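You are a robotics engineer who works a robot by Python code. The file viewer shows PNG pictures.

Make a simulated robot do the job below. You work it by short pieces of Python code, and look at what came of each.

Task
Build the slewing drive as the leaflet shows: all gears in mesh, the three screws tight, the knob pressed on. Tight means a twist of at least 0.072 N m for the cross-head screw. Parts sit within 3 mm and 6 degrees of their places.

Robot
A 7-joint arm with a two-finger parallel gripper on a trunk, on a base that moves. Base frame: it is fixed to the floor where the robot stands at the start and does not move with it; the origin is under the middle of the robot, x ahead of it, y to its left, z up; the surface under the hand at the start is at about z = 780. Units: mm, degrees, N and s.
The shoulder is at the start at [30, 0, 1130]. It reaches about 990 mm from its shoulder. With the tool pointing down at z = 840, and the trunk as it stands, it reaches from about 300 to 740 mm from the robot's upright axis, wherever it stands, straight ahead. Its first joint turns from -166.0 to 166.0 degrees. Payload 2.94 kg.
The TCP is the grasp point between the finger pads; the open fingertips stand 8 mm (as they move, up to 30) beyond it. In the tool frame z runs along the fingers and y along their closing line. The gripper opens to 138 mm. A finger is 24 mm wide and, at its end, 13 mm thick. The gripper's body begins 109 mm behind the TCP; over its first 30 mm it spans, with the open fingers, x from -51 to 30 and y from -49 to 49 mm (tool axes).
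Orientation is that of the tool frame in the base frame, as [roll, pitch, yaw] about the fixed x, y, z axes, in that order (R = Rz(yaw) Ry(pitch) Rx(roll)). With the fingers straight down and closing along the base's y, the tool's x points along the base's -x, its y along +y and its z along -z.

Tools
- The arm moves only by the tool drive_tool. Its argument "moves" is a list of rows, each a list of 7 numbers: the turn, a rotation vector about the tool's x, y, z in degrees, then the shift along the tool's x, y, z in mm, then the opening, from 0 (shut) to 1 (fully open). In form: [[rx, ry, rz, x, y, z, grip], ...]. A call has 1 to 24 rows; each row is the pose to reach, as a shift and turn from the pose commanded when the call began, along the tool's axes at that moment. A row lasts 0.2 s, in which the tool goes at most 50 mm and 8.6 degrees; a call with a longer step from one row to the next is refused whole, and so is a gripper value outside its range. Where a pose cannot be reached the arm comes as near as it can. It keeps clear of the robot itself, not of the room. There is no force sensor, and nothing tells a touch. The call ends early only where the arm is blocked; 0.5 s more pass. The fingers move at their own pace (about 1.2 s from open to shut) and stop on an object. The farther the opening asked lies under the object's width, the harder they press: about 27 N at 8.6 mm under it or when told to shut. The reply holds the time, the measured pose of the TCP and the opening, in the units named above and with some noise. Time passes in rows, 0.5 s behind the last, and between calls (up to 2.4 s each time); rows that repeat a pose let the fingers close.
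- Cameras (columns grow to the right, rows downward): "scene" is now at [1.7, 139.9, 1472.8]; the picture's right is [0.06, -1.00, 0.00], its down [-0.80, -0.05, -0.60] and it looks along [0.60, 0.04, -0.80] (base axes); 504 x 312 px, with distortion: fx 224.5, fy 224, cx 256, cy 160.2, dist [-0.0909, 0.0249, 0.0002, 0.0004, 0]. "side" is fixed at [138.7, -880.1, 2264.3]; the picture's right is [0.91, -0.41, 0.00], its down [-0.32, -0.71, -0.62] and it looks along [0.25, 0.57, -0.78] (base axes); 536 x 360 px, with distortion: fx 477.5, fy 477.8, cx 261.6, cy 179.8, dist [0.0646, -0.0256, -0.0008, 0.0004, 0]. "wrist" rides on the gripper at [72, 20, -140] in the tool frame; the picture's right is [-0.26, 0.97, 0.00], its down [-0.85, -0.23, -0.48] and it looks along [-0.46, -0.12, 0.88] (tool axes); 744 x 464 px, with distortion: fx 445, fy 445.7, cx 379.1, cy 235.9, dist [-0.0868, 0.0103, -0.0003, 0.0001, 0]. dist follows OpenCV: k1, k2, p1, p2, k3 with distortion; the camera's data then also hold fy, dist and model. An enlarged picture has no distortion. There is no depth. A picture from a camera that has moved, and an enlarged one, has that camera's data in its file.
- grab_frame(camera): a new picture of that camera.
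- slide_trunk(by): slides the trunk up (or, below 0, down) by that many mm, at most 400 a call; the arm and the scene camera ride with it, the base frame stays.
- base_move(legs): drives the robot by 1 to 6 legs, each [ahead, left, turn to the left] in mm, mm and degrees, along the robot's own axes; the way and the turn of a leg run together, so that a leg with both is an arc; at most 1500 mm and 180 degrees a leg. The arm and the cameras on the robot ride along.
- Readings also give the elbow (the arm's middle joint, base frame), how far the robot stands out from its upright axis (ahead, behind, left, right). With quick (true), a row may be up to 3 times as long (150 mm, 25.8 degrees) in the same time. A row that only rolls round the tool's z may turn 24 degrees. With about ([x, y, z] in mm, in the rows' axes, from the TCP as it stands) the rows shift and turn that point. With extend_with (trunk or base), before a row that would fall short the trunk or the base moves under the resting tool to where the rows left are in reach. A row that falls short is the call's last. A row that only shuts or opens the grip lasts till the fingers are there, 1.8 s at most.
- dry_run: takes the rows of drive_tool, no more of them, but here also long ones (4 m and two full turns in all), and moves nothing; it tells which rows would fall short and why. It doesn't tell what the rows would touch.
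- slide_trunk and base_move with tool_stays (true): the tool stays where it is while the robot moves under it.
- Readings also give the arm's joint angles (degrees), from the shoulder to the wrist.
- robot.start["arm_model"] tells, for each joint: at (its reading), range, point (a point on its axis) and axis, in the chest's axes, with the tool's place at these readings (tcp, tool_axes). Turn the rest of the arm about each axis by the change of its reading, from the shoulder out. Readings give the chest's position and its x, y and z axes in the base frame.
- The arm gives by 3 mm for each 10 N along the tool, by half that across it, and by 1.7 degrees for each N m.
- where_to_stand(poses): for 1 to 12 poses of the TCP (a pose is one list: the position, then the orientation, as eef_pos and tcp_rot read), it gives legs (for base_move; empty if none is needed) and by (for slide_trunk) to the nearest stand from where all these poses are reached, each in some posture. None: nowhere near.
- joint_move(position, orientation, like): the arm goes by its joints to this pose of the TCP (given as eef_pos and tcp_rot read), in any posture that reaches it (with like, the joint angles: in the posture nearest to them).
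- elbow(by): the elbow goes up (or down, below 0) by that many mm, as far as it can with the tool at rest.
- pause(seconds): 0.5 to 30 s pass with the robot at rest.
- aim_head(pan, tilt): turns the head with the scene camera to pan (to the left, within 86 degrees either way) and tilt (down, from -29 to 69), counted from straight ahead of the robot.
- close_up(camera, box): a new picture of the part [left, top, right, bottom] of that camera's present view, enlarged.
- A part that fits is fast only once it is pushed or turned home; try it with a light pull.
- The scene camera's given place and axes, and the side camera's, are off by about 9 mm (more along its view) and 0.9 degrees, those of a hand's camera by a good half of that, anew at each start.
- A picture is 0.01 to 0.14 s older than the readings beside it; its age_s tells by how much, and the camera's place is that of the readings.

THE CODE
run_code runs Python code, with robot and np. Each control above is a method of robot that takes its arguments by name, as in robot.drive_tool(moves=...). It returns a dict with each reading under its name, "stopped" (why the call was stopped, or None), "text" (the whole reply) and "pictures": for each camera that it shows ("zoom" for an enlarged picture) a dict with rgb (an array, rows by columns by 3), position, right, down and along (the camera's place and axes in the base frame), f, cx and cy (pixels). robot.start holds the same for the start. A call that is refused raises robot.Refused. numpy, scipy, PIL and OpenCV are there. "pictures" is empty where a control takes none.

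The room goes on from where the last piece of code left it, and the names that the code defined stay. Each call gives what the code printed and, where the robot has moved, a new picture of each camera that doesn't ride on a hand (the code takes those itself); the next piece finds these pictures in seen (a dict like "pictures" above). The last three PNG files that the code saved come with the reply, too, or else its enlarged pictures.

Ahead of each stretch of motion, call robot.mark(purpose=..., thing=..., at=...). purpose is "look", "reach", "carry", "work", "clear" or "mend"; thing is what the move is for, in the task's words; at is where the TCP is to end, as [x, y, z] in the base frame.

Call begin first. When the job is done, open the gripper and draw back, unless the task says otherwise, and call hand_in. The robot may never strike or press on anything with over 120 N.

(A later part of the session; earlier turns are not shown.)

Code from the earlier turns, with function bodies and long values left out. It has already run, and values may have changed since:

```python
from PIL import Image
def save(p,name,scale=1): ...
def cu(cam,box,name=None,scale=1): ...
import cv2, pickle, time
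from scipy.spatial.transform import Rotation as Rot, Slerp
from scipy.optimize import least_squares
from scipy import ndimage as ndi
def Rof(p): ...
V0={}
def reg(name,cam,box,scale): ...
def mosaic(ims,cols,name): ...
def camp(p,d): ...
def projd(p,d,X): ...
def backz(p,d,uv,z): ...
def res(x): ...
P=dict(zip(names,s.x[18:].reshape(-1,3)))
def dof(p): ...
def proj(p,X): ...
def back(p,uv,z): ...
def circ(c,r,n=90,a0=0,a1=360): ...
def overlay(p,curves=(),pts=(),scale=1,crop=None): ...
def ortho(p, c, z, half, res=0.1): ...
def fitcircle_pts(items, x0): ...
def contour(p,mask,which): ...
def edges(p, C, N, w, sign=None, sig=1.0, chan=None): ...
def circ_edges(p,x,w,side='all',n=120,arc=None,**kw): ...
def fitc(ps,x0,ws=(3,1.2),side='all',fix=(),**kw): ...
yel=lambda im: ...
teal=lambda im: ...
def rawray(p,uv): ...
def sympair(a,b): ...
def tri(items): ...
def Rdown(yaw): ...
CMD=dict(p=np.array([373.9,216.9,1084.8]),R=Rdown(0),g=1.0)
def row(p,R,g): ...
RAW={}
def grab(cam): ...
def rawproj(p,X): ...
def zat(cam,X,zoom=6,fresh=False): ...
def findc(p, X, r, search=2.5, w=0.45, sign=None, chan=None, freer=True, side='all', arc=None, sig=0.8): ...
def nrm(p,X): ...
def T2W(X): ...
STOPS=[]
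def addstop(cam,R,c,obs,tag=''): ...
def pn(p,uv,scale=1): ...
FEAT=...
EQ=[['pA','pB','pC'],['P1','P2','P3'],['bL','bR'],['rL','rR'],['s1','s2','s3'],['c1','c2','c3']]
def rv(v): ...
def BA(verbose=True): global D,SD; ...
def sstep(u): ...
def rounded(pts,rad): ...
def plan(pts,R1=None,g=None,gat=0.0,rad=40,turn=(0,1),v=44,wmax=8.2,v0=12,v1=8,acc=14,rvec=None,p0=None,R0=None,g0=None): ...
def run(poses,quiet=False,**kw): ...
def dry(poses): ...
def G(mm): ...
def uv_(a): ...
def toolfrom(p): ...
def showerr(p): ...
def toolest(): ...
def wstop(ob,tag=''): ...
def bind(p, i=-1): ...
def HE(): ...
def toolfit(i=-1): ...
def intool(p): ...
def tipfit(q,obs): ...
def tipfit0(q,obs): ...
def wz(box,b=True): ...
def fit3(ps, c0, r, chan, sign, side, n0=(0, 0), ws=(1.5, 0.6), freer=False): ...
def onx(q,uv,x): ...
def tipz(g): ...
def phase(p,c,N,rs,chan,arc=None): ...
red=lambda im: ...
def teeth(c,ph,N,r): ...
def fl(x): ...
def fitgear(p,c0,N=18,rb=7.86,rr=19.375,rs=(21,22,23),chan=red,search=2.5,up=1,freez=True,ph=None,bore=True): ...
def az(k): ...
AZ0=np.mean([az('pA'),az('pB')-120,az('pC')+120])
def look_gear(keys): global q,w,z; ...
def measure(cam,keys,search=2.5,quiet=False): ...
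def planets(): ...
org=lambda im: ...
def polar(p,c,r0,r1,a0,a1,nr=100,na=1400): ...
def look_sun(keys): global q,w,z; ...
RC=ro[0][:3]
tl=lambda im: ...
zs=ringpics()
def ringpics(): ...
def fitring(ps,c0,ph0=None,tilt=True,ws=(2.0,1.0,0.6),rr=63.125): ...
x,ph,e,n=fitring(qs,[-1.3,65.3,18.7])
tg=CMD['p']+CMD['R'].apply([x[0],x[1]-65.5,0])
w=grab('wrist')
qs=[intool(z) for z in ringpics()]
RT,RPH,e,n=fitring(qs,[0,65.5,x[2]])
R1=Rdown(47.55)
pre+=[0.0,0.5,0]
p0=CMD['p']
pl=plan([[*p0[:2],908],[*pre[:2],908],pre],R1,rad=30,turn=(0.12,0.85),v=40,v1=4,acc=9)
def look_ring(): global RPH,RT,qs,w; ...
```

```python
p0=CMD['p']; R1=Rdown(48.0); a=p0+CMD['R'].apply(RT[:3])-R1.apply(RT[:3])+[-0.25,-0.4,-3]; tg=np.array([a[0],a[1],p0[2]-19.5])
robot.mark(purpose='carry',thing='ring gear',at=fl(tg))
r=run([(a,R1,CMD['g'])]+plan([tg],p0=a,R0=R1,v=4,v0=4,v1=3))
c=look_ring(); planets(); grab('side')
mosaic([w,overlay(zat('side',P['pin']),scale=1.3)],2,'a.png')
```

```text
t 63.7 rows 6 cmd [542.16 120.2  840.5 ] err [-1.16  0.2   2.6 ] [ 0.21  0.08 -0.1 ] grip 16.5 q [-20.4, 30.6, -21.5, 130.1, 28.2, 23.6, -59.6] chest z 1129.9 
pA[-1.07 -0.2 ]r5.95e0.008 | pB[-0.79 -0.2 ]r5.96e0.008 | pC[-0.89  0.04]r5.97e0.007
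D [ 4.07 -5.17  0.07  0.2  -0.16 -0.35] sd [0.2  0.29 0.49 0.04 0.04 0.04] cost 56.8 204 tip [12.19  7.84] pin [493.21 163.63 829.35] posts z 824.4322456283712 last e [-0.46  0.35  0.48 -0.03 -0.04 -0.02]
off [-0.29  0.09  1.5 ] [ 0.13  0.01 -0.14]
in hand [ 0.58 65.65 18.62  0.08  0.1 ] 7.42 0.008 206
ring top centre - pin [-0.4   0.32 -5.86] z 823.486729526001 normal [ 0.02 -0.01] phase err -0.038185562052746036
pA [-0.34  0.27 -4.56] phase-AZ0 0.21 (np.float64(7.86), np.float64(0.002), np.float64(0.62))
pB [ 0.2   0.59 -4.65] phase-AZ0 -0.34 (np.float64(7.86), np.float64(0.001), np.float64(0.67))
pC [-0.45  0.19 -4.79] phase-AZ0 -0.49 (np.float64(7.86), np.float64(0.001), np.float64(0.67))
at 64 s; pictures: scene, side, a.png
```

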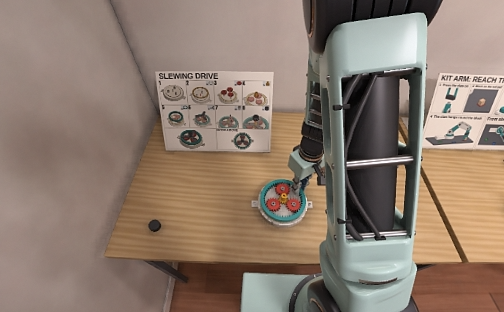

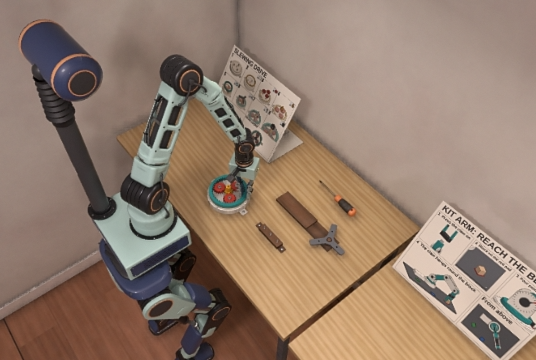

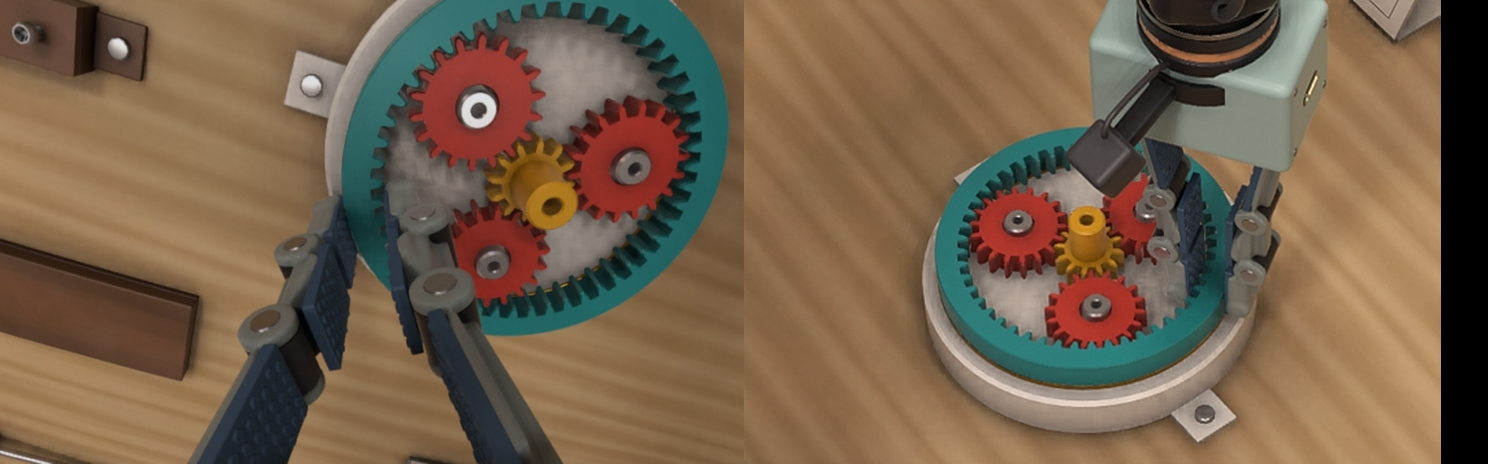

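```python
robot.mark(purpose='clear',thing='ring gear',at=fl(CMD['p']))
r=run([(CMD['p'],CMD['R'],G(23))])
c=look_ring()
grab('side'); grab('scene'); CC=(P['c1']+P['c2']+P['c3'])/3; print(CC,[np.degrees(np.arctan2(*(P[k]-CC)[1::-1])) for k in ['c1','c2','c3']])
p=zat('side',CC); o=ortho(p,CC,CC[2],80,0.25)
for k in range(-70,80,10):
    cv2.line(o,(320+4*k,316),(320+4*k,324),(0,255,0),1); cv2.line(o,(316,320+4*k),(324,320+4*k),(0,255,0),1)
mosaic([o,overlay(V0['s6'],scale=2.2)[0:640,0:640]],2,'a.png')
```

```text
t 64.5 rows 1 cmd [542.16 120.2  840.5 ] err [ 0.14  0.9  -0.7 ] [ 0.21  0.08 -0.1 ] grip 22.9 q [-20.2, 30.9, -21.2, 130.1, 28.4, 23.3, -59.7] chest z 1129.7 
pA[-1.21 -1.61]r5.96e0.011 | pB[-1.04 -1.65]r5.97e0.009 | pC[-1.08 -1.5 ]r5.98e0.007
D [ 4.08 -5.14  0.08  0.21 -0.16 -0.35] sd [0.2  0.29 0.49 0.04 0.04 0.04] cost 57.8 210 tip [12.19  7.83] pin [493.2  163.61 829.33] posts z 824.4139131078559 last e [ 0.05  0.39  0.04 -0.02 -0.02  0.01]
off [-0.19 -0.02 -0.6 ] [ 0.13  0.02 -0.14]
in hand [ 0.59 65.77 16.53  0.11  0.1 ] 7.41 0.01 203
ring top centre - pin [-0.4   0.29 -5.84] z 823.4856053555618 normal [0.01 0.01] phase err -0.02500780276960768
[ 742.85 -169.89  798.94] [np.float64(164.40603358129093), np.float64(44.129989970348184), np.float64(-75.838537577375)]
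at 65 s; pictures: scene, side, a.png
```

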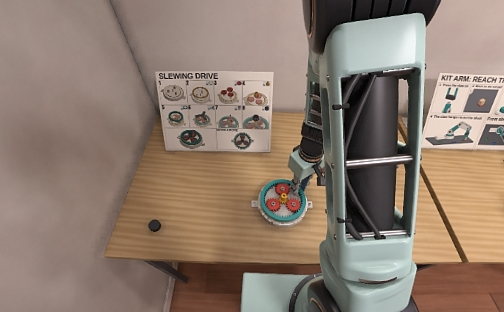

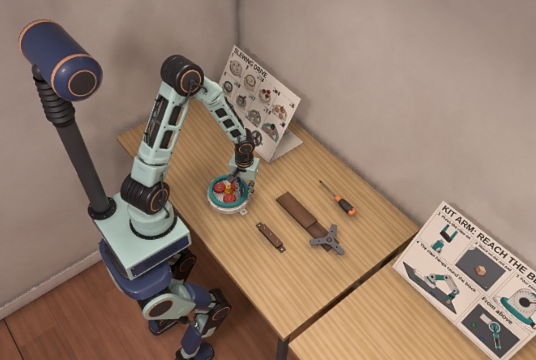

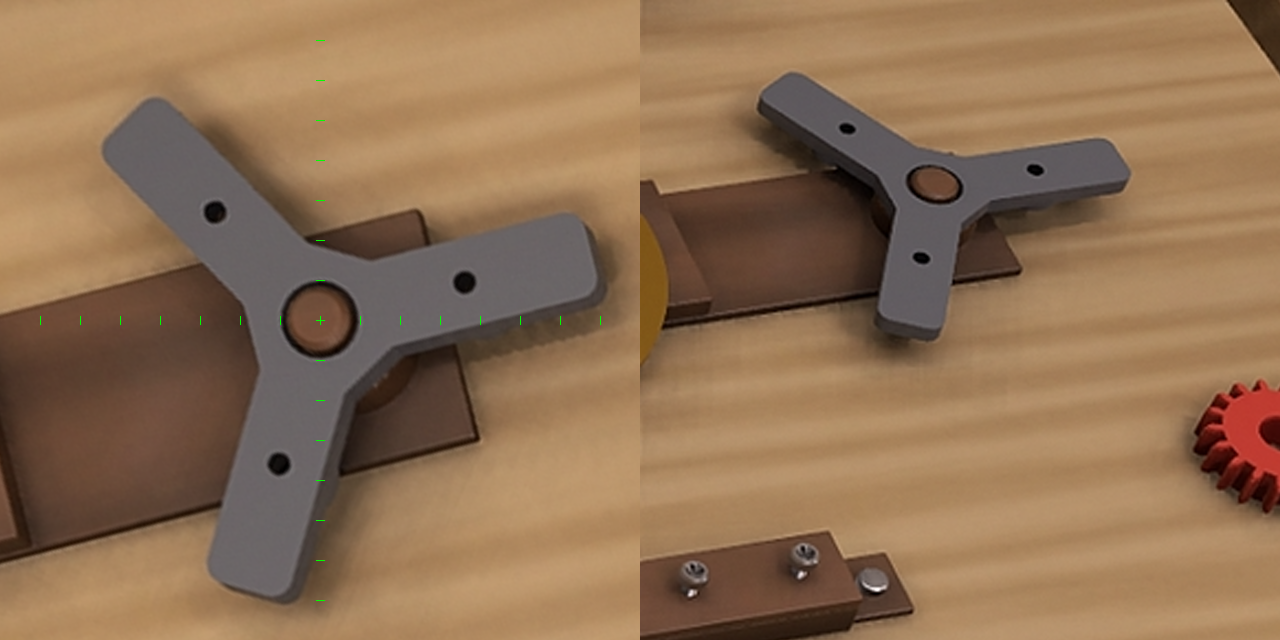

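```python
p0=CMD['p']; tg=CC+34*uv_(44.2); tg[2]=822.3; R1=Rdown(44.2); print(tg)
robot.mark(purpose='reach',thing='carrier',at=fl(tg))
pl=plan([[*p0[:2],895],[*tg[:2],890],tg],R1,G(42),gat=0.2,rad=35,turn=(0.15,0.8),v=44,v1=3,acc=11); print(len(pl))
r=run(pl)
w=grab('wrist'); showerr(w); ob,_=measure('wrist',['c1','c2','c3']); wstop(ob,'carrier'); BA()
t,R=toolfit(); CC=(P['c1']+P['c2']+P['c3'])/3; print(R.inv().apply(CC-t),[R.inv().apply(P[k]-t) for k in ['c1','c2','c3']])
z=wz([300,90,486,260])
mosaic([w,overlay(z,[circ(CC,9.6,40),circ(CC-[0,0,6],9.6,40)])],2,'a.png')
```

```text
[ 767.22 -146.18  822.3 ]
15
t 68.0 rows 15 cmd [ 767.22 -146.18  822.3 ] err [0.08 1.28 0.4 ] [-0.07 -0.07 -0.  ] grip 42.0 q [14.8, 58.9, -25.5, 75.7, 28.1, 51.4, -78.4] chest z 1129.4 
pic-cmd [-0.99  0.63 -0.76] [-0.03 -0.14  0.04]
c1[-0.75 -0.35]r2.85e0.006 | c2[-1.5  -0.51]r2.84e0.007 | c3[-1.04 -0.1 ]r2.84e0.006
D [ 4.06 -5.11  0.07  0.22 -0.16 -0.34] sd [0.19 0.28 0.49 0.04 0.04 0.04] cost 58.7 216 tip [12.18  7.82] pin [493.18 163.62 829.34] posts z 824.4175576159979 last e [-0.11  0.19 -0.13 -0.01 -0.01 -0.01]
[34.54 -0.68 23.48] [array([53.27, 31.69, 23.39]), array([-2.86, -0.61, 23.51]), array([ 53.2 , -33.13,  23.53])]
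at 68 s; pictures: scene, side, a.png
```

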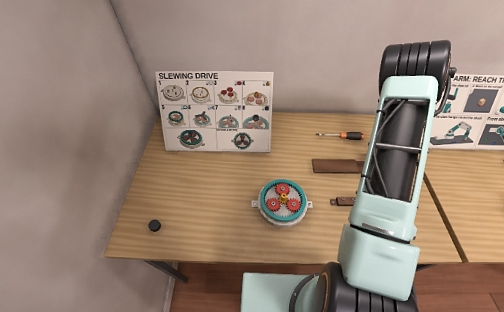

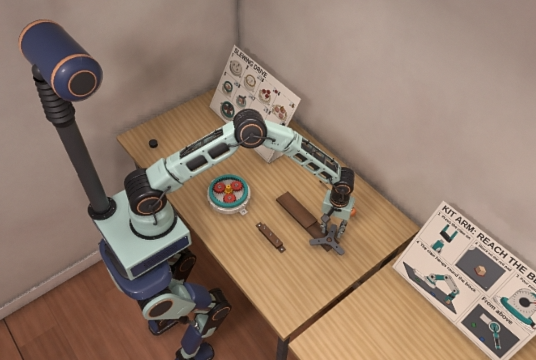

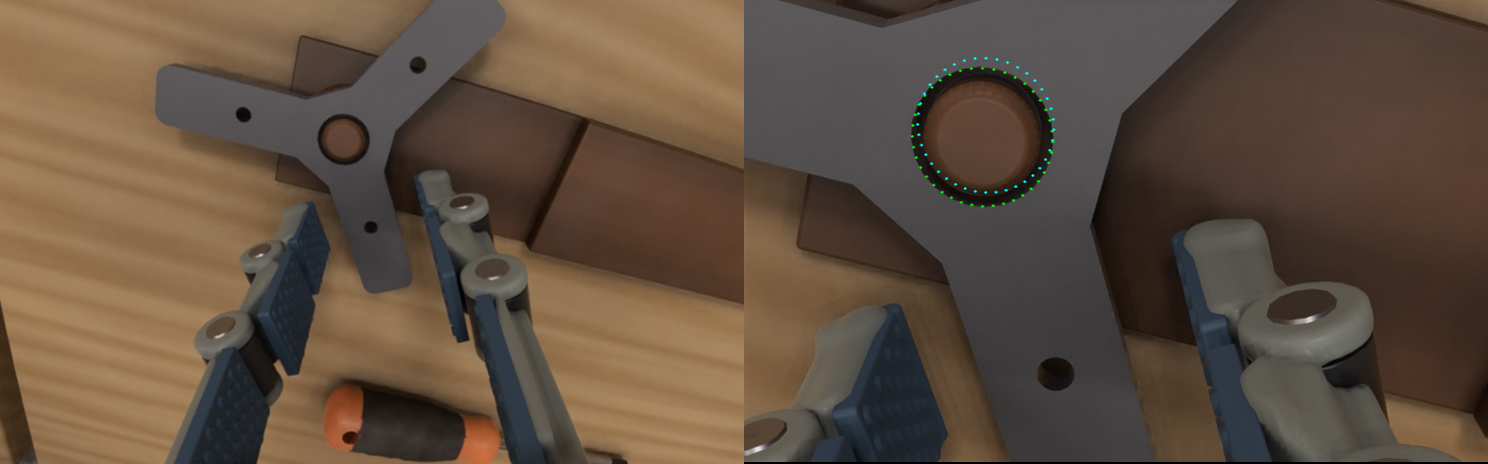

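```python
iCAR=len(STOPS)-1; ZH=wz([315,348,515,464]); ZH2=wz([520,400,700,464])
def fitcarrier(T0):
    # T0: the three holes in the tool frame (c1,c2,c3)
    obs=[]; cam=intool(RAW['wrist'] if 'wrist' in RAW else grab('wrist'))
    for X in T0:
        u,v=rawproj(cam,X)[0]; z=cu('wrist',[int(u-62),max(0,int(v-38)),int(u-62)+124,max(0,int(v-38))+77]); z['cam']='wrist'; q=intool(z)
        x,e,n=findc(q,X,2.84,search=2); obs.append((q,proj(q,x[:3]),e,x[3]))
    c0=np.mean(T0,0)
    def holes(x): return [np.array([x[0],x[1],x[2]])+37.45*uv_(x[3]+a) for a in (60,180,-60)]
    s=least_squares(lambda x:np.concatenate([proj(o[0],H)-o[1] for o,H in zip(obs,holes(x))]),[*c0,0])
    return s.x,holes(s.x),np.abs(s.fun).max().round(2),[(round(o[2],3),round(o[3],2)) for o in obs]
CT=[R.inv().apply(P[k]-t) for k in ['c1','c2','c3']]
tg=CMD['p']+CMD['R'].apply([0,-0.5,0])
robot.mark(purpose='reach',thing='carrier',at=fl(tg))
r=run([(tg,CMD['R'],G(8))])
CX,CT,e,ee=fitcarrier(CT); print(CX,e,ee); assert 19<r['grip_width']<24
R1=Rdown(AZ0+CX[3]); pre=P['pin']-R1.apply(CX[:3]); pre[2]=842.8+4+6+CX[2]; pre+=[0,0.4,0]
p0=CMD['p']
robot.mark(purpose='carry',thing='carrier',at=fl(pre))
pl=plan([[*p0[:2],900],[*pre[:2],902],pre],R1,rad=30,turn=(0.15,0.85),v=40,v0=8,v1=4,acc=9); print(len(pl))
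r=run(pl)
def look_car(keys):
    global w,CX,CT
    w=grab('wrist'); ob,_=measure('wrist',keys); wstop(ob,'car'); BA(); t,R=toolfit()
    print('off',t-CMD['p'],np.degrees((R*CMD['R'].inv()).as_rotvec()))
    CX,CT,e,ee=fitcarrier(CT); print('in hand',CX,e,ee)
    for H,k in zip(CT,['pB','pA','pC']): print(k,t+R.apply(H)-P[k])
    return t,R
t,R=look_car(['pA','pB','pC','s1'])
mosaic([w,ZH],2,'a.png')
```

```text
t 68.7 rows 1 cmd [ 767.57 -146.54  822.3 ] err [-0.07 -0.16  0.7 ] [-0.07 -0.07 -0.  ] grip 21.8 q [14.9, 59.0, -25.5, 75.5, 28.1, 51.5, -78.5] chest z 1129.4 
[34.61 -0.25 23.63 -0.28] 0.08 [(np.float64(0.005), np.float64(2.87)), (np.float64(0.008), np.float64(2.86)), (np.float64(0.006), np.float64(2.86))]
17
t 72.4 rows 17 cmd [526.71 172.6  876.43] err [1.49 0.1  0.57] [0.05 0.22 0.36] grip 21.8 q [-40.1, 27.8, -34.1, 129.5, 31.0, 30.7, -19.8] chest z 1129.6 
pA no | pB no | pC no | s1[-0.51 -0.64]r3.63e0.013
D [ 4.06 -5.1   0.06  0.22 -0.15 -0.34] sd [0.19 0.28 0.49 0.04 0.04 0.04] cost 60.6 218 tip [12.19  7.82] pin [493.19 163.6  829.36] posts z 824.4418407928345 last e [ 0.36 -0.32  0.31  0.03  0.06  0.03]
off [ 0.4   1.11 -0.4 ] [0.11 0.21 0.33]
in hand [34.64 -0.23 23.65 -0.27] 0.21 [(np.float64(0.009), np.float64(2.88)), (np.float64(0.01), np.float64(2.89)), (np.float64(0.008), np.float64(2.87))]
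pB [ 0.26  1.2  28.21]
pA [ 0.25  1.51 27.93]
pC [ 0.53  1.37 27.99]
at 72 s; pictures: scene, side, a.png
```

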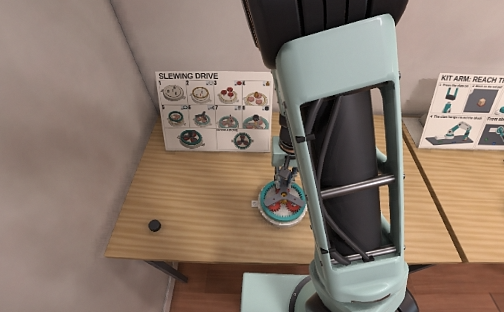

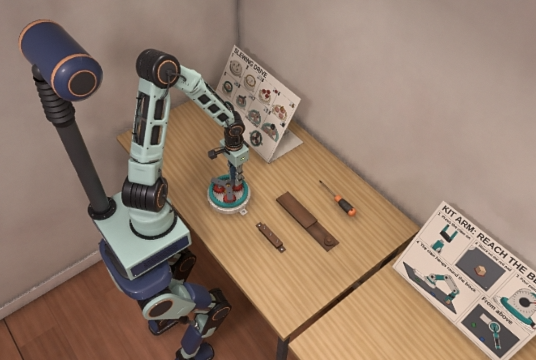

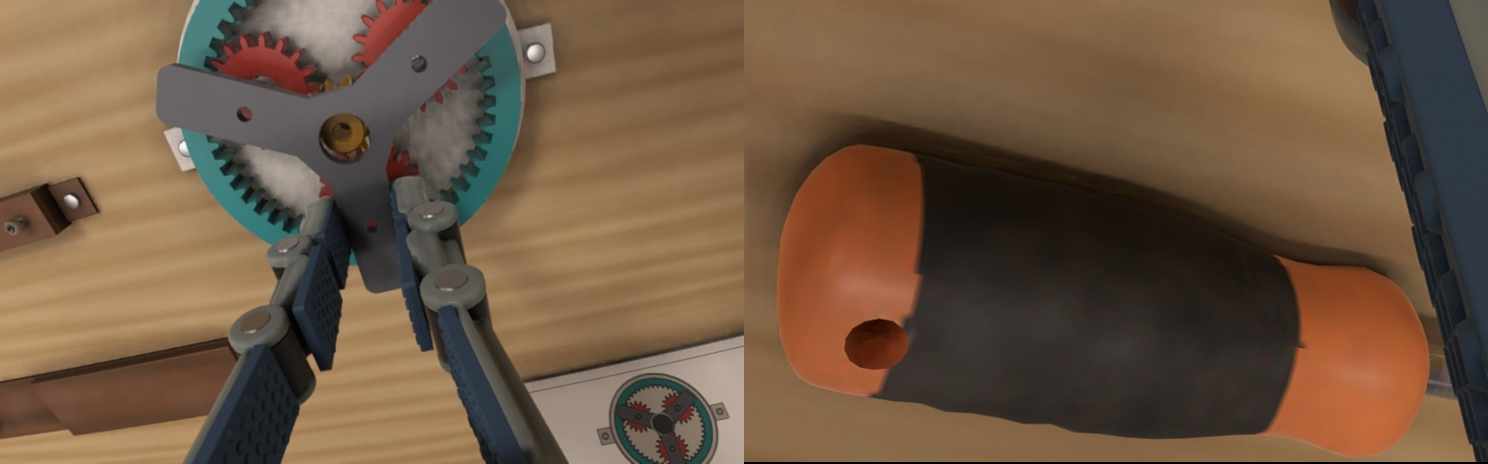

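```python
iRG=iCAR-1; t_,R_=toolfit(iRG); print(STOPS[iRG]['tag'])
def ringpts(x,ph):
    F=Rot.from_rotvec(np.radians([x[3],x[4],0])); return np.array([x[:3]+F.apply(63.125*uv_(ph+3.75+60*k)) for k in range(6)])
tH,RH=HE(); ptsT=ringpts(RT,RPH); ptsW=t_+R_.apply(ptsT)
for k in range(6):
    qq=(ptsT[k]-tH)@RH; STOPS[iRG]['obs'][f'g{k}']=(qq[0]/qq[2],qq[1]/qq[2],1.5e-4); P[f'g{k}']=ptsW[k]
def ringobs(n=8,quiet=False):
    Gs=np.array([P[f'g{k}'] for k in range(6)]); c=Gs.mean(0); ps=[]; raw=RAW['wrist'] if 'wrist' in RAW else grab('wrist')
    for k in range(n):
        X=c+62*uv_(360/n*k); u,v=rawproj(raw,X)[0]
        if 0<u<744 and 0<v<464: ps.append(zat('wrist',X,4))
    x,ph,e,m=fitring(ps,c,ws=(2,1,.6,.5))
    if not quiet: print('ring',x[:3]-c,x[3:],e,m)
    F=Rot.from_rotvec(np.radians([x[3],x[4],0])); ob={}
    for k in range(6):
        a=np.degrees(np.arctan2(*(Gs[k]-c)[1::-1])); a=ph+3.75+7.5*np.round((a-ph-3.75)/7.5)
        ob[f'g{k}']=(*nrm(ps[0],x[:3]+F.apply(63.125*uv_(a))),4e-4)
    return ob
STOPS[-1]['obs'].update(ringobs()); BA(); t,R=toolfit()
for H,k in zip(CT,['pB','pA','pC']): print(k,t+R.apply(H)-P[k])
z=wz([290,95,414,172]); x=findc(z,[*P['pin'][:2],842.8],3.55,search=1.5); print('hub',x, 'carrier centre',t+R.apply(CX[:3]))
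save(overlay(z,[circ(x[0][:3],x[0][3],30),circ(t+R.apply(CX[:3]),9.6,50)]),'a.png')
```

```text
ring
ring [-0.91  0.27  0.1 ] [-0.04  0.11] 0.008 178
D [ 4.09 -5.16  0.09  0.21 -0.16 -0.32] sd [0.19 0.28 0.49 0.04 0.04 0.04] cost 75.0 224 tip [12.19  7.86] pin [493.15 163.61 829.33] posts z 824.3975194349435 last e [ 0.08 -0.21  0.48  0.02  0.07 -0.03]
pB [ 0.45  0.86 28.14]
pA [ 0.47  1.27 27.88]
pC [ 0.83  1.04 27.94]
hub (array([493.03, 163.44, 842.8 ,   3.58]), np.float64(0.06239900152464495), 115) carrier centre [493.72 164.69 852.4 ]
at 72 s; pictures: a.png
```

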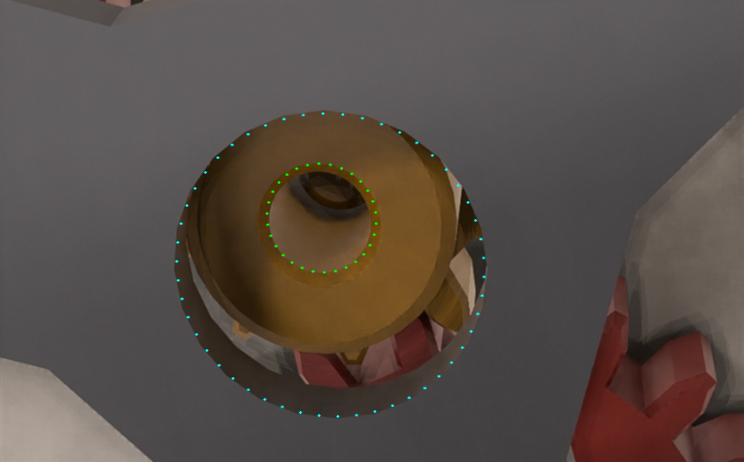

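```python
for k in range(6):
    o=STOPS[-1]['obs'][f'g{k}']; STOPS[-1]['obs'][f'g{k}']=(o[0],o[1],8e-4)
p0=CMD['p']; R1=Rot.from_euler('z',-0.33,degrees=True)*CMD['R']; a=p0+CMD['R'].apply(CX[:3])-R1.apply(CX[:3])+[-0.5,-0.95,-2]; tg=np.array([a[0],a[1],p0[2]-21.8])
robot.mark(purpose='carry',thing='carrier',at=fl(tg))
r=run([(a,R1,CMD['g'])]+plan([tg],p0=a,R0=R1,v=4.5,v0=4,v1=3))
def look_car():
    global w,CX,CT
    w=grab('wrist'); ob,_=measure('wrist',['s1']); ob.update({k:(v[0],v[1],8e-4) for k,v in ringobs().items()}); wstop(ob,'car'); BA(); t,R=toolfit()
    print('off',t-CMD['p'],np.degrees((R*CMD['R'].inv()).as_rotvec()))
    CX,CT,e,ee=fitcarrier(CT); print('in hand',CX,e,ee); ims=[]
    for H,k in zip(CT,['pB','pA','pC']):
        print(k,t+R.apply(H)-P[k]); p=bind(zat('wrist',P[k])); im=overlay(p,[circ(P[k],2.75,24),circ(t+R.apply(H),2.85,24)],scale=2); u,v=(proj(p,t+R.apply(H))*2).astype(int)
        ims.append(np.clip(im[max(0,v-200):v+200,max(0,u-200):u+200]*1.8,0,255).astype(np.uint8))
    mosaic(ims,3,'a.png')
    return t,R
t,R=look_car()
```

```text
t 74.0 rows 6 cmd [526.26 171.45 854.63] err [0.24 0.15 0.97] [ 0.32 -0.03  0.19] grip 21.8 q [-36.8, 30.4, -30.5, 130.1, 34.5, 27.3, -22.6] chest z 1129.6 

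ring [ 0.42  0.26 -0.08] [-0.01 -0.26] 0.008 181
D [ 4.07 -5.14  0.08  0.22 -0.16 -0.33] sd [0.19 0.28 0.49 0.04 0.04 0.04] cost 69.1 236 tip [12.19  7.85] pin [493.18 163.6  829.36] posts z 824.4357802202759 last e [ 0.01 -0.36  0.17  0.02 -0.01 -0.01]
off [0.02 0.31 0.11] [ 0.23 -0.1   0.21]
in hand [34.65 -0.22 23.67 -0.25] 0.25 [(np.float64(0.007), np.float64(2.87)), (np.float64(0.011), np.float64(2.87)), (np.float64(0.007), np.float64(2.87))]
pB [-0.3 -0.2  6.6]
pA [-0.45 -0.39  6.64]
pC [-0.52 -0.16  6.35]
at 74 s; pictures: scene, side, a.png
```

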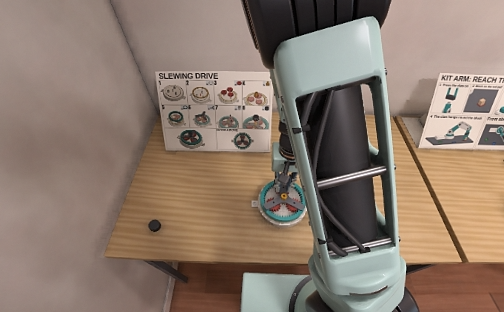

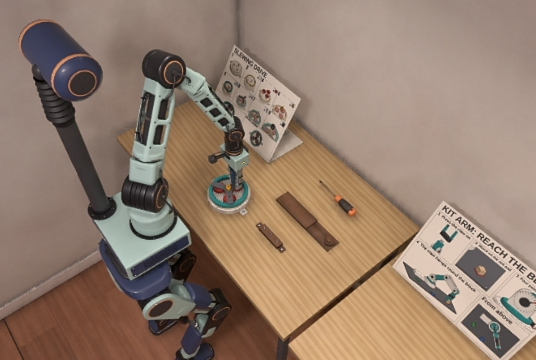

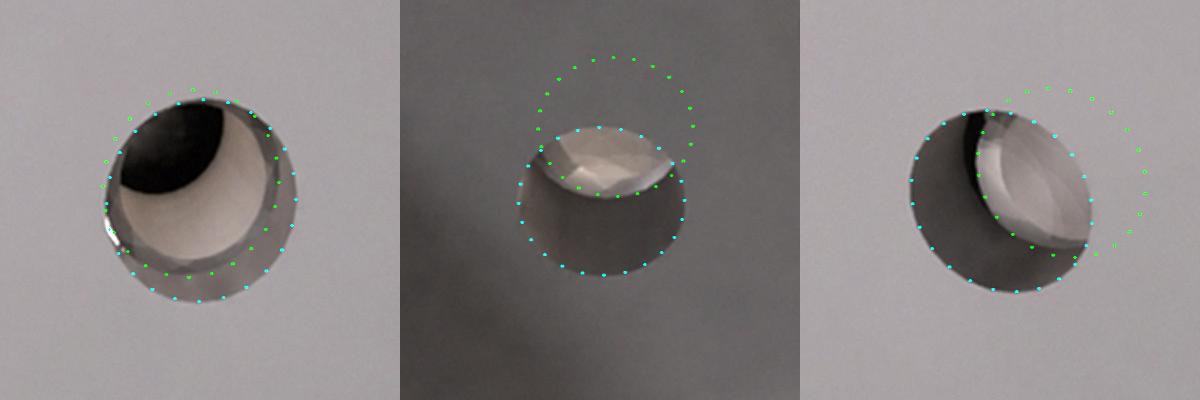

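```python
tg=CMD['p']+[0.45,0.25,-0.7]
robot.mark(purpose='carry',thing='carrier',at=fl(tg))
r=run([(tg,CMD['R'],CMD['g'])])
t,R=look_car()
```

```text
t 74.5 rows 1 cmd [526.71 171.7  853.93] err [-0.01 -0.1   1.37] [-0.02  0.1   0.09] grip 21.8 q [-36.8, 30.6, -30.6, 129.8, 34.3, 27.6, -22.4] chest z 1129.7 

ring [-1.09 -0.75  0.13] [ 0.08 -0.05] 0.008 172
D [ 4.08 -5.15  0.08  0.21 -0.16 -0.33] sd [0.19 0.28 0.49 0.04 0.04 0.04] cost 71.6 248 tip [12.19  7.85] pin [493.16 163.6  829.37] posts z 824.4495386227862 last e [ 0.35  0.1   0.45 -0.01  0.04 -0.04]
off [-0.33  0.05  0.47] [0.07 0.08 0.18]
in hand [34.64 -0.2  23.66 -0.25] 0.32 [(np.float64(0.006), np.float64(2.87)), (np.float64(0.013), np.float64(2.87)), (np.float64(0.006), np.float64(2.87))]
pB [-0.26 -0.24  6.4 ]
pA [-0.42 -0.45  6.29]
pC [-0.51 -0.21  6.26]
at 74 s; pictures: scene, side, a.png
```

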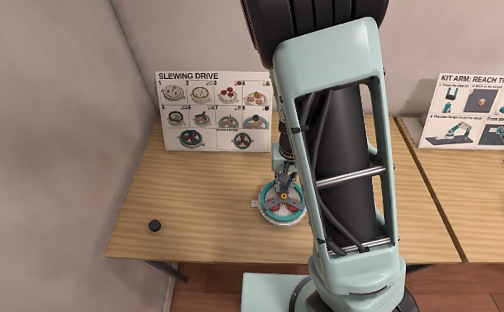

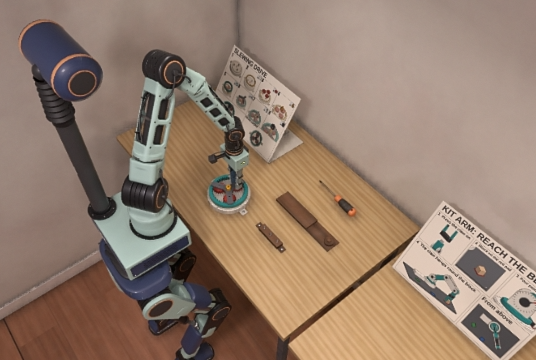

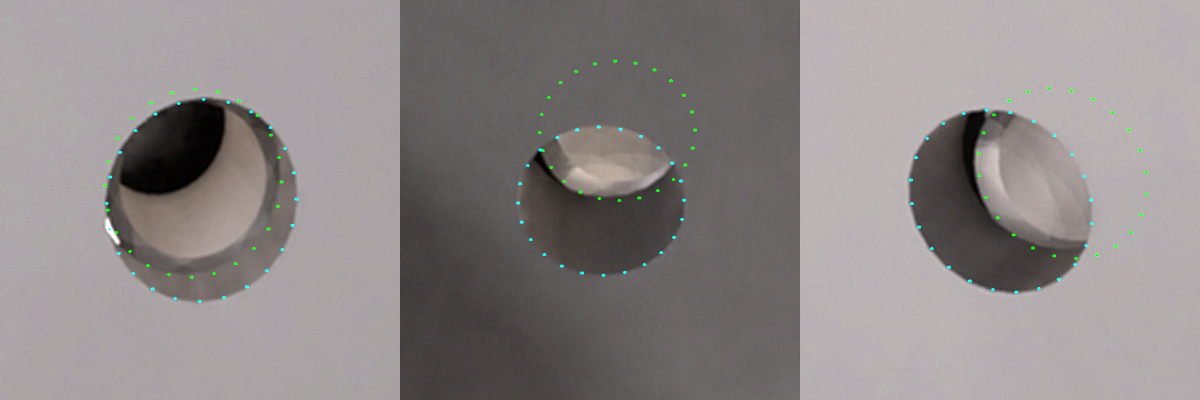

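```python
tg=CMD['p']+[0.15,0.1,1.3]
robot.mark(purpose='carry',thing='carrier',at=fl(tg))
r=run([(tg,CMD['R'],CMD['g'])])
t,R=look_car()
```

```text
t 74.7 rows 1 cmd [526.86 171.8  855.23] err [-0.26 -0.2   0.07] [0.1  0.02 0.19] grip 21.8 q [-36.8, 30.5, -30.6, 129.9, 34.4, 27.4, -22.5] chest z 1129.6 

ring [-1.07 -0.66 -0.  ] [ 0.05 -0.01] 0.007 173
D [ 4.09 -5.16  0.09  0.21 -0.16 -0.33] sd [0.19 0.28 0.49 0.04 0.04 0.04] cost 73.3 260 tip [12.19  7.85] pin [493.14 163.6  829.38] posts z 824.4597459047008 last e [ 0.3   0.12  0.43 -0.02  0.03 -0.02]
off [-0.57 -0.14 -0.79] [ 0.14 -0.    0.23]
in hand [34.63 -0.2  23.67 -0.25] 0.3 [(np.float64(0.007), np.float64(2.87)), (np.float64(0.012), np.float64(2.86)), (np.float64(0.007), np.float64(2.87))]
pB [-0.29 -0.34  6.36]
pA [-0.44 -0.5   6.32]
pC [-0.49 -0.3   6.17]
at 75 s; pictures: scene, side, a.png
```

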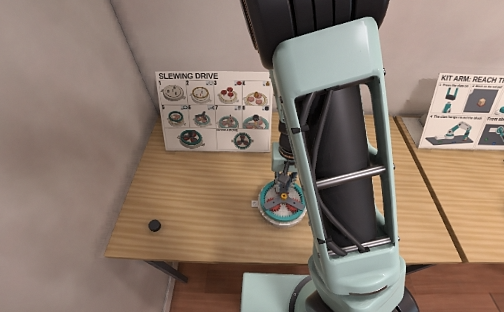

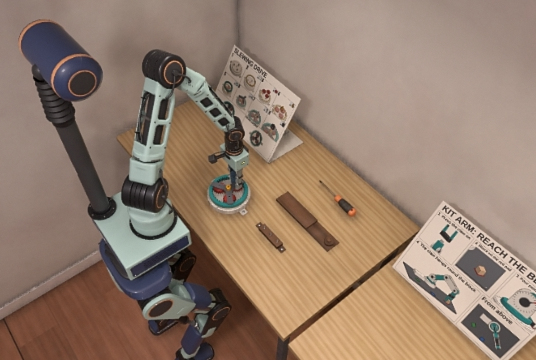

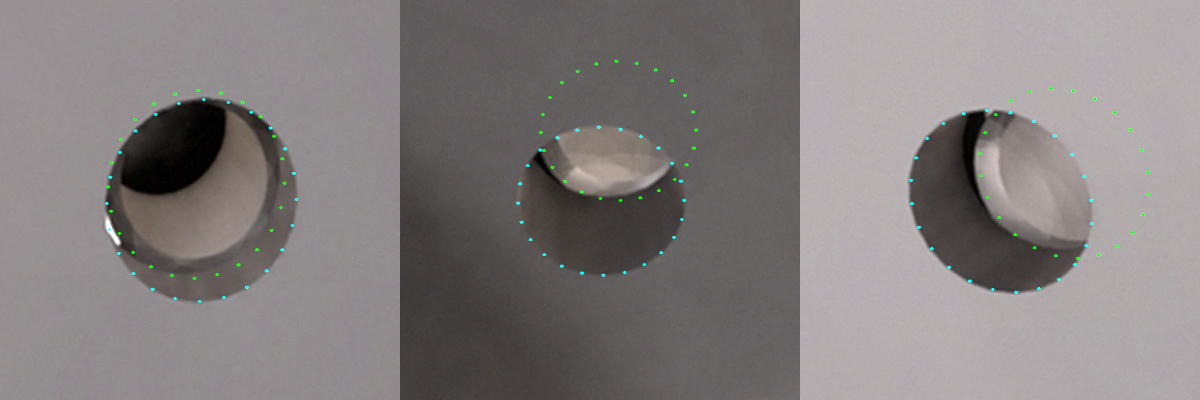

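```python
tg=CMD['p']+[0.5,0.65,-0.2]
robot.mark(purpose='carry',thing='carrier',at=fl(tg))
r=run([(tg,CMD['R'],CMD['g'])])
t,R=look_car()
```

```text
t 75.1 rows 1 cmd [527.36 172.45 855.03] err [-0.96  0.15 -1.63] [0.07 0.12 0.19] grip 21.8 q [-36.8, 30.6, -30.6, 129.7, 34.4, 27.6, -22.4] chest z 1129.6 

ring [-1.14 -0.6  -0.05] [ 0.11 -0.1 ] 0.009 178
D [ 4.1  -5.16  0.1   0.21 -0.16 -0.33] sd [0.19 0.28 0.49 0.04 0.04 0.04] cost 76.1 272 tip [12.19  7.85] pin [493.12 163.61 829.37] posts z 824.4436963191926 last e [ 0.    0.87 -0.04 -0.04  0.   -0.03]
off [-0.34 -0.55 -0.72] [0.12 0.05 0.21]
in hand [34.63 -0.19 23.67 -0.24] 0.29 [(np.float64(0.008), np.float64(2.87)), (np.float64(0.01), np.float64(2.86)), (np.float64(0.005), np.float64(2.87))]
pB [ 0.44 -0.09  6.28]
pA [ 0.29 -0.27  6.2 ]
pC [ 0.23 -0.06  6.11]
at 75 s; pictures: scene, side, a.png
```

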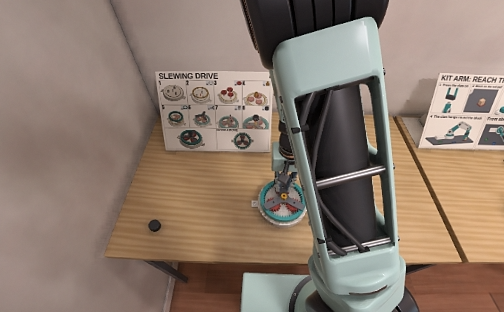

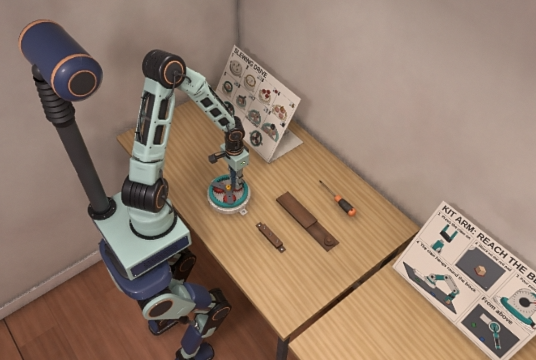

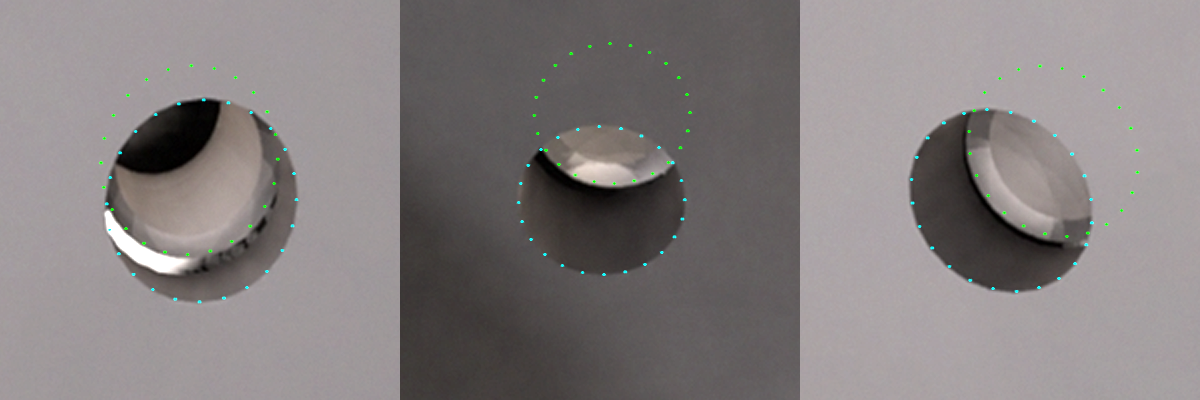

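```python
robot.mark(purpose='clear',thing='carrier',at=fl(CMD['p']))
r=run([(CMD['p'],CMD['R'],G(30))])
t,R=look_car()
HK={'hB':0,'hA':1,'hC':2}
for k,i in HK.items(): P[k]=t+R.apply(CT[i]); FEAT[k]=(2.86,None)
ob,_=measure('wrist',list(HK)); STOPS[-1]['obs'].update(ob); EQ.append(list(HK)); iCREL=len(STOPS)-1
a=Image.open('a.png'); z1=bind(zat('wrist',P['s1'])); grab('side'); grab('scene')
mosaic([np.array(a)[:,:1200],np.hstack([z1['rgb'][:400,:500],cv2.resize(zat('side',P['s2'])['rgb'][90:270,130:400],None,fx=2.22,fy=2.22,interpolation=cv2.INTER_CUBIC)[:400]])],1,'a.png')
```

```text
t 75.7 rows 1 cmd [527.36 172.45 855.03] err [ 2.14 -0.55 -0.13] [0.07 0.12 0.19] grip 29.7 q [-36.7, 30.7, -30.6, 129.5, 34.3, 27.7, -22.4] chest z 1129.6 

ring [-0.67 -0.8  -0.44] [-0.05 -0.06] 0.007 175
D [ 4.1  -5.16  0.1   0.21 -0.16 -0.33] sd [0.19 0.28 0.49 0.04 0.04 0.04] cost 78.1 284 tip [12.19  7.85] pin [493.13 163.61 829.38] posts z 824.448623030723 last e [ 0.36 -0.27 -0.12  0.02  0.04 -0.05]
off [ 0.8  -0.32 -0.76] [0.07 0.1  0.25]
in hand [35.6  -0.14 23.67 -0.29] 0.07 [(np.float64(0.007), np.float64(2.87)), (np.float64(0.011), np.float64(2.87)), (np.float64(0.005), np.float64(2.87))]
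pB [ 0.57 -0.12  6.28]
pA [ 0.44 -0.21  6.15]
pC [ 0.44 -0.06  6.14]
hB[-0.76 -0.77]r2.85e0.008 | hA[-0.97 -0.76]r2.86e0.010 | hC[-0.86 -0.57]r2.86e0.006
at 76 s; pictures: scene, side, a.png
```

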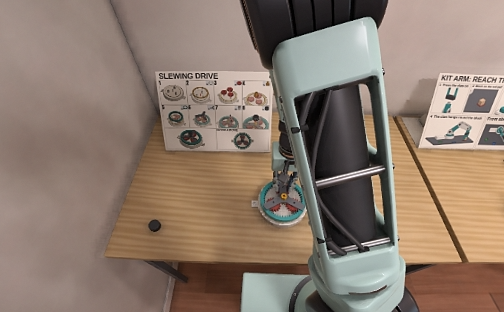

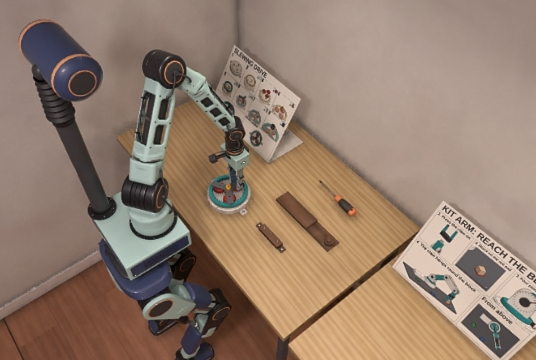

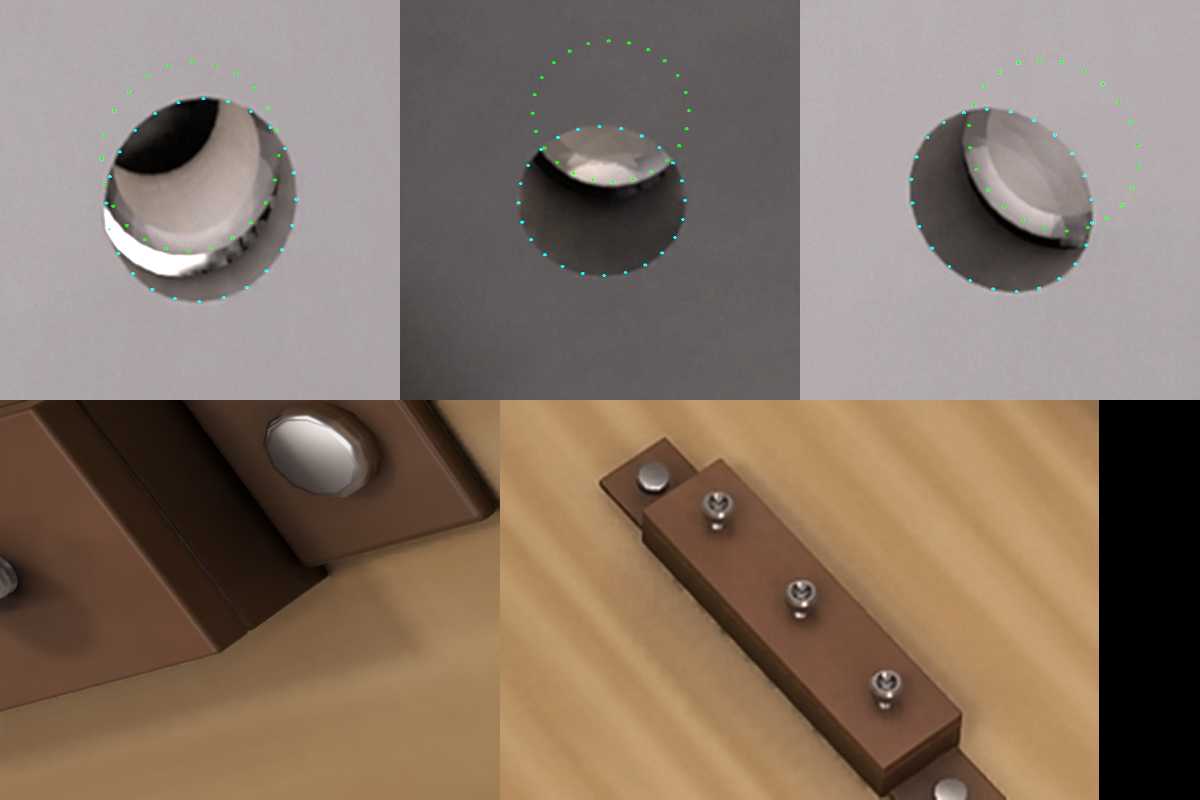

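```python
BA(False)
p0=CMD['p']; tg=P['s1']*[1,1,0]+[0,0,P['s1'][2]-4.5+28.3]; R1=Rdown(103); print(tg)
robot.mark(purpose='reach',thing='screw 1',at=fl(tg))
pl=plan([[*p0[:2],895],[*tg[:2],885],tg],R1,G(24),gat=0.3,rad=30,turn=(0.12,0.82),v=44,v1=3,acc=11); print(len(pl))
r=run(pl)
w=grab('wrist'); showerr(w); ob,_=measure('wrist',['s1','s2','s3','hA','hB','hC']); wstop(ob,'s1'); BA()
t,R=toolfit(); print('off',t-CMD['p'],R.inv().apply(P['s1']-t))
z=wz([310,175,434,252]); grab('side');grab('scene')
mosaic([w,overlay(z,[circ(P['s1'],3.62,30),circ(P['s1']-[0,0,1],4.75,30),circ(P['s1']-[0,0,4],4.75,30)]),overlay(zat('scene',P['s1']),scale=1.4),overlay(zat('side',P['s1']),scale=1.3)],2,'a.png')
```

```text
[552.97 -31.47 828.14]
17
t 79.5 rows 17 cmd [552.97 -31.47 828.14] err [-0.87  0.67 -1.24] [ 0.19  0.04 -0.1 ] grip 23.7 q [13.2, 32.3, -11.0, 128.8, 17.5, 20.4, -129.2] chest z 1129.9 
pic-cmd [-0.57  0.65 -1.11] [ 0.25  0.1  -0.06]
s1[-0.26  1.29]r3.63e0.012 | s2 no | s3[-0.18  1.27]r3.63e0.010
D [ 4.15 -5.2   0.01  0.21 -0.17 -0.33] sd [0.19 0.28 0.48 0.04 0.04 0.04] cost 80.9 287 tip [12.2   7.87] pin [493.04 163.65 829.45] posts z 824.5181030936992 last e [-0.29 -0.82 -0.11  0.04 -0.02  0.  ]
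off [-0.41 -0.23 -1.53] [-0.15 -0.33 22.18]
at 80 s; pictures: scene, side, a.png
```

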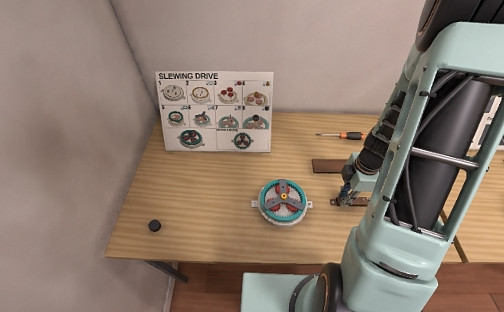

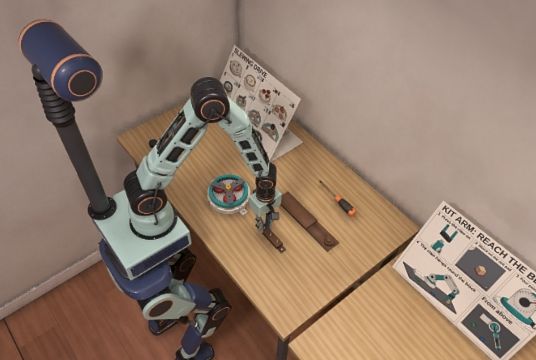

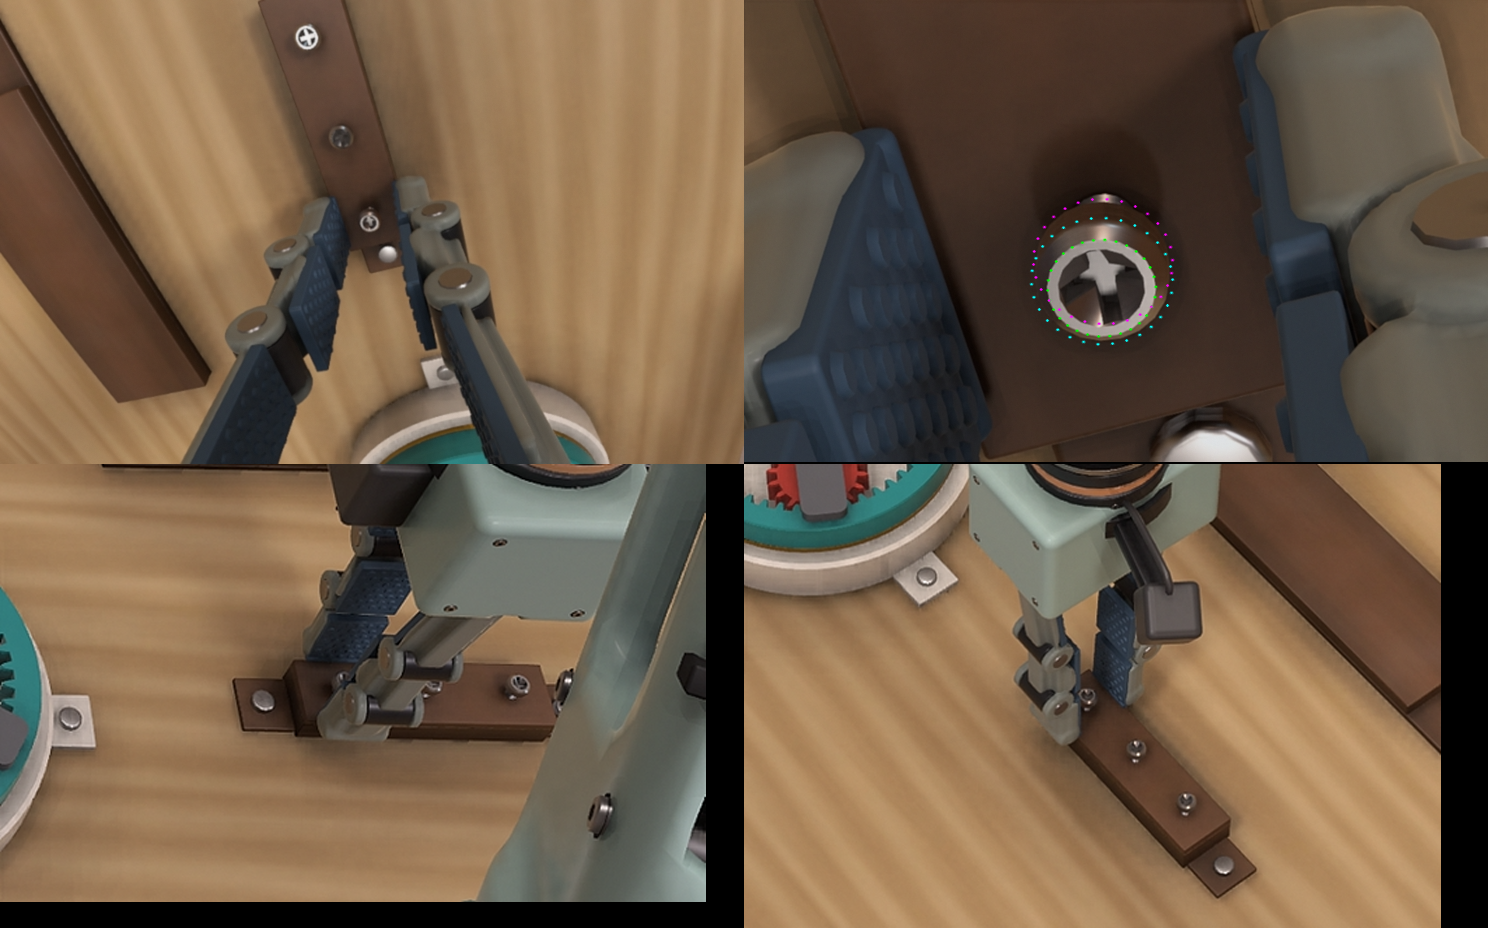

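```python
robot.mark(purpose='reach',thing='screw 1',at=fl(CMD['p']))
r=run([(CMD['p'],CMD['R'],0.0)])
def headpic():
    z=cu('wrist',[310,165,434,242]); z['cam']='wrist'; return z
z=headpic(); q=intool(z); x=findc(q,[0,0,22.2],3.62,sign=-1,search=1.5); print(x); ST=x[0][:3]; im0=overlay(q,[circ(ST,3.62,30)])
R1=Rdown(145); pre=(P['hA']+P['pA'])/2; pre[2]=879; pre+=[-0.3,0,0]
p0=CMD['p']
robot.mark(purpose='carry',thing='screw 1',at=fl(pre))
pl=plan([[*p0[:2],893],[*pre[:2],897],pre],R1,rad=25,turn=(0.2,0.85),v=36,v0=4,v1=4,acc=7); print(len(pl))
r=run(pl)
w=grab('wrist'); showerr(w); z=headpic(); q=intool(z); x=findc(q,ST,3.62,sign=-1,search=1.5); print(x); grab('side'); grab('scene')
X=CMD['p']-[0,0,35]
def crop(p,X,h=60,s=4,curves=(),pts=()):
    im=overlay(p,curves,pts,scale=s); u,v=((proj(p,X)+.5)*s).astype(int); H=int(h*s); im=np.pad(im,((H,H),(H,H),(0,0))); return im[v:v+2*H,u:u+2*H]
mosaic([w,overlay(q,[circ(ST,3.62,30)]),crop(zat('scene',X),X,55),crop(zat('side',X),X,55)],2,'a.png')
```

```text
t 80.3 rows 1 cmd [552.97 -31.47 828.14] err [-0.97  0.77 -1.44] [ 0.19  0.04 -0.1 ] grip 9.2 q [13.2, 32.3, -11.0, 128.8, 17.6, 20.4, -129.2] chest z 1129.9 
(array([-0.17, -0.05, 22.2 ,  3.63]), np.float64(0.01996660696060326), 111)
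14
t 83.6 rows 14 cmd [529.03 172.81 879.  ] err [ 0.47 -0.51 -0.8 ] [ 0.06  0.08 -0.4 ] grip 9.2 q [-12.5, 23.6, -3.3, 129.2, 3.1, 27.4, -125.3] chest z 1130.2 
pic-cmd [ 0.45 -2.   -1.99] [ 0.04  0.08 -0.19]
(array([-0.59,  0.64, 22.2 ,  3.67]), np.float64(0.10878267330897384), 106)
at 84 s; pictures: scene, side, a.png
```

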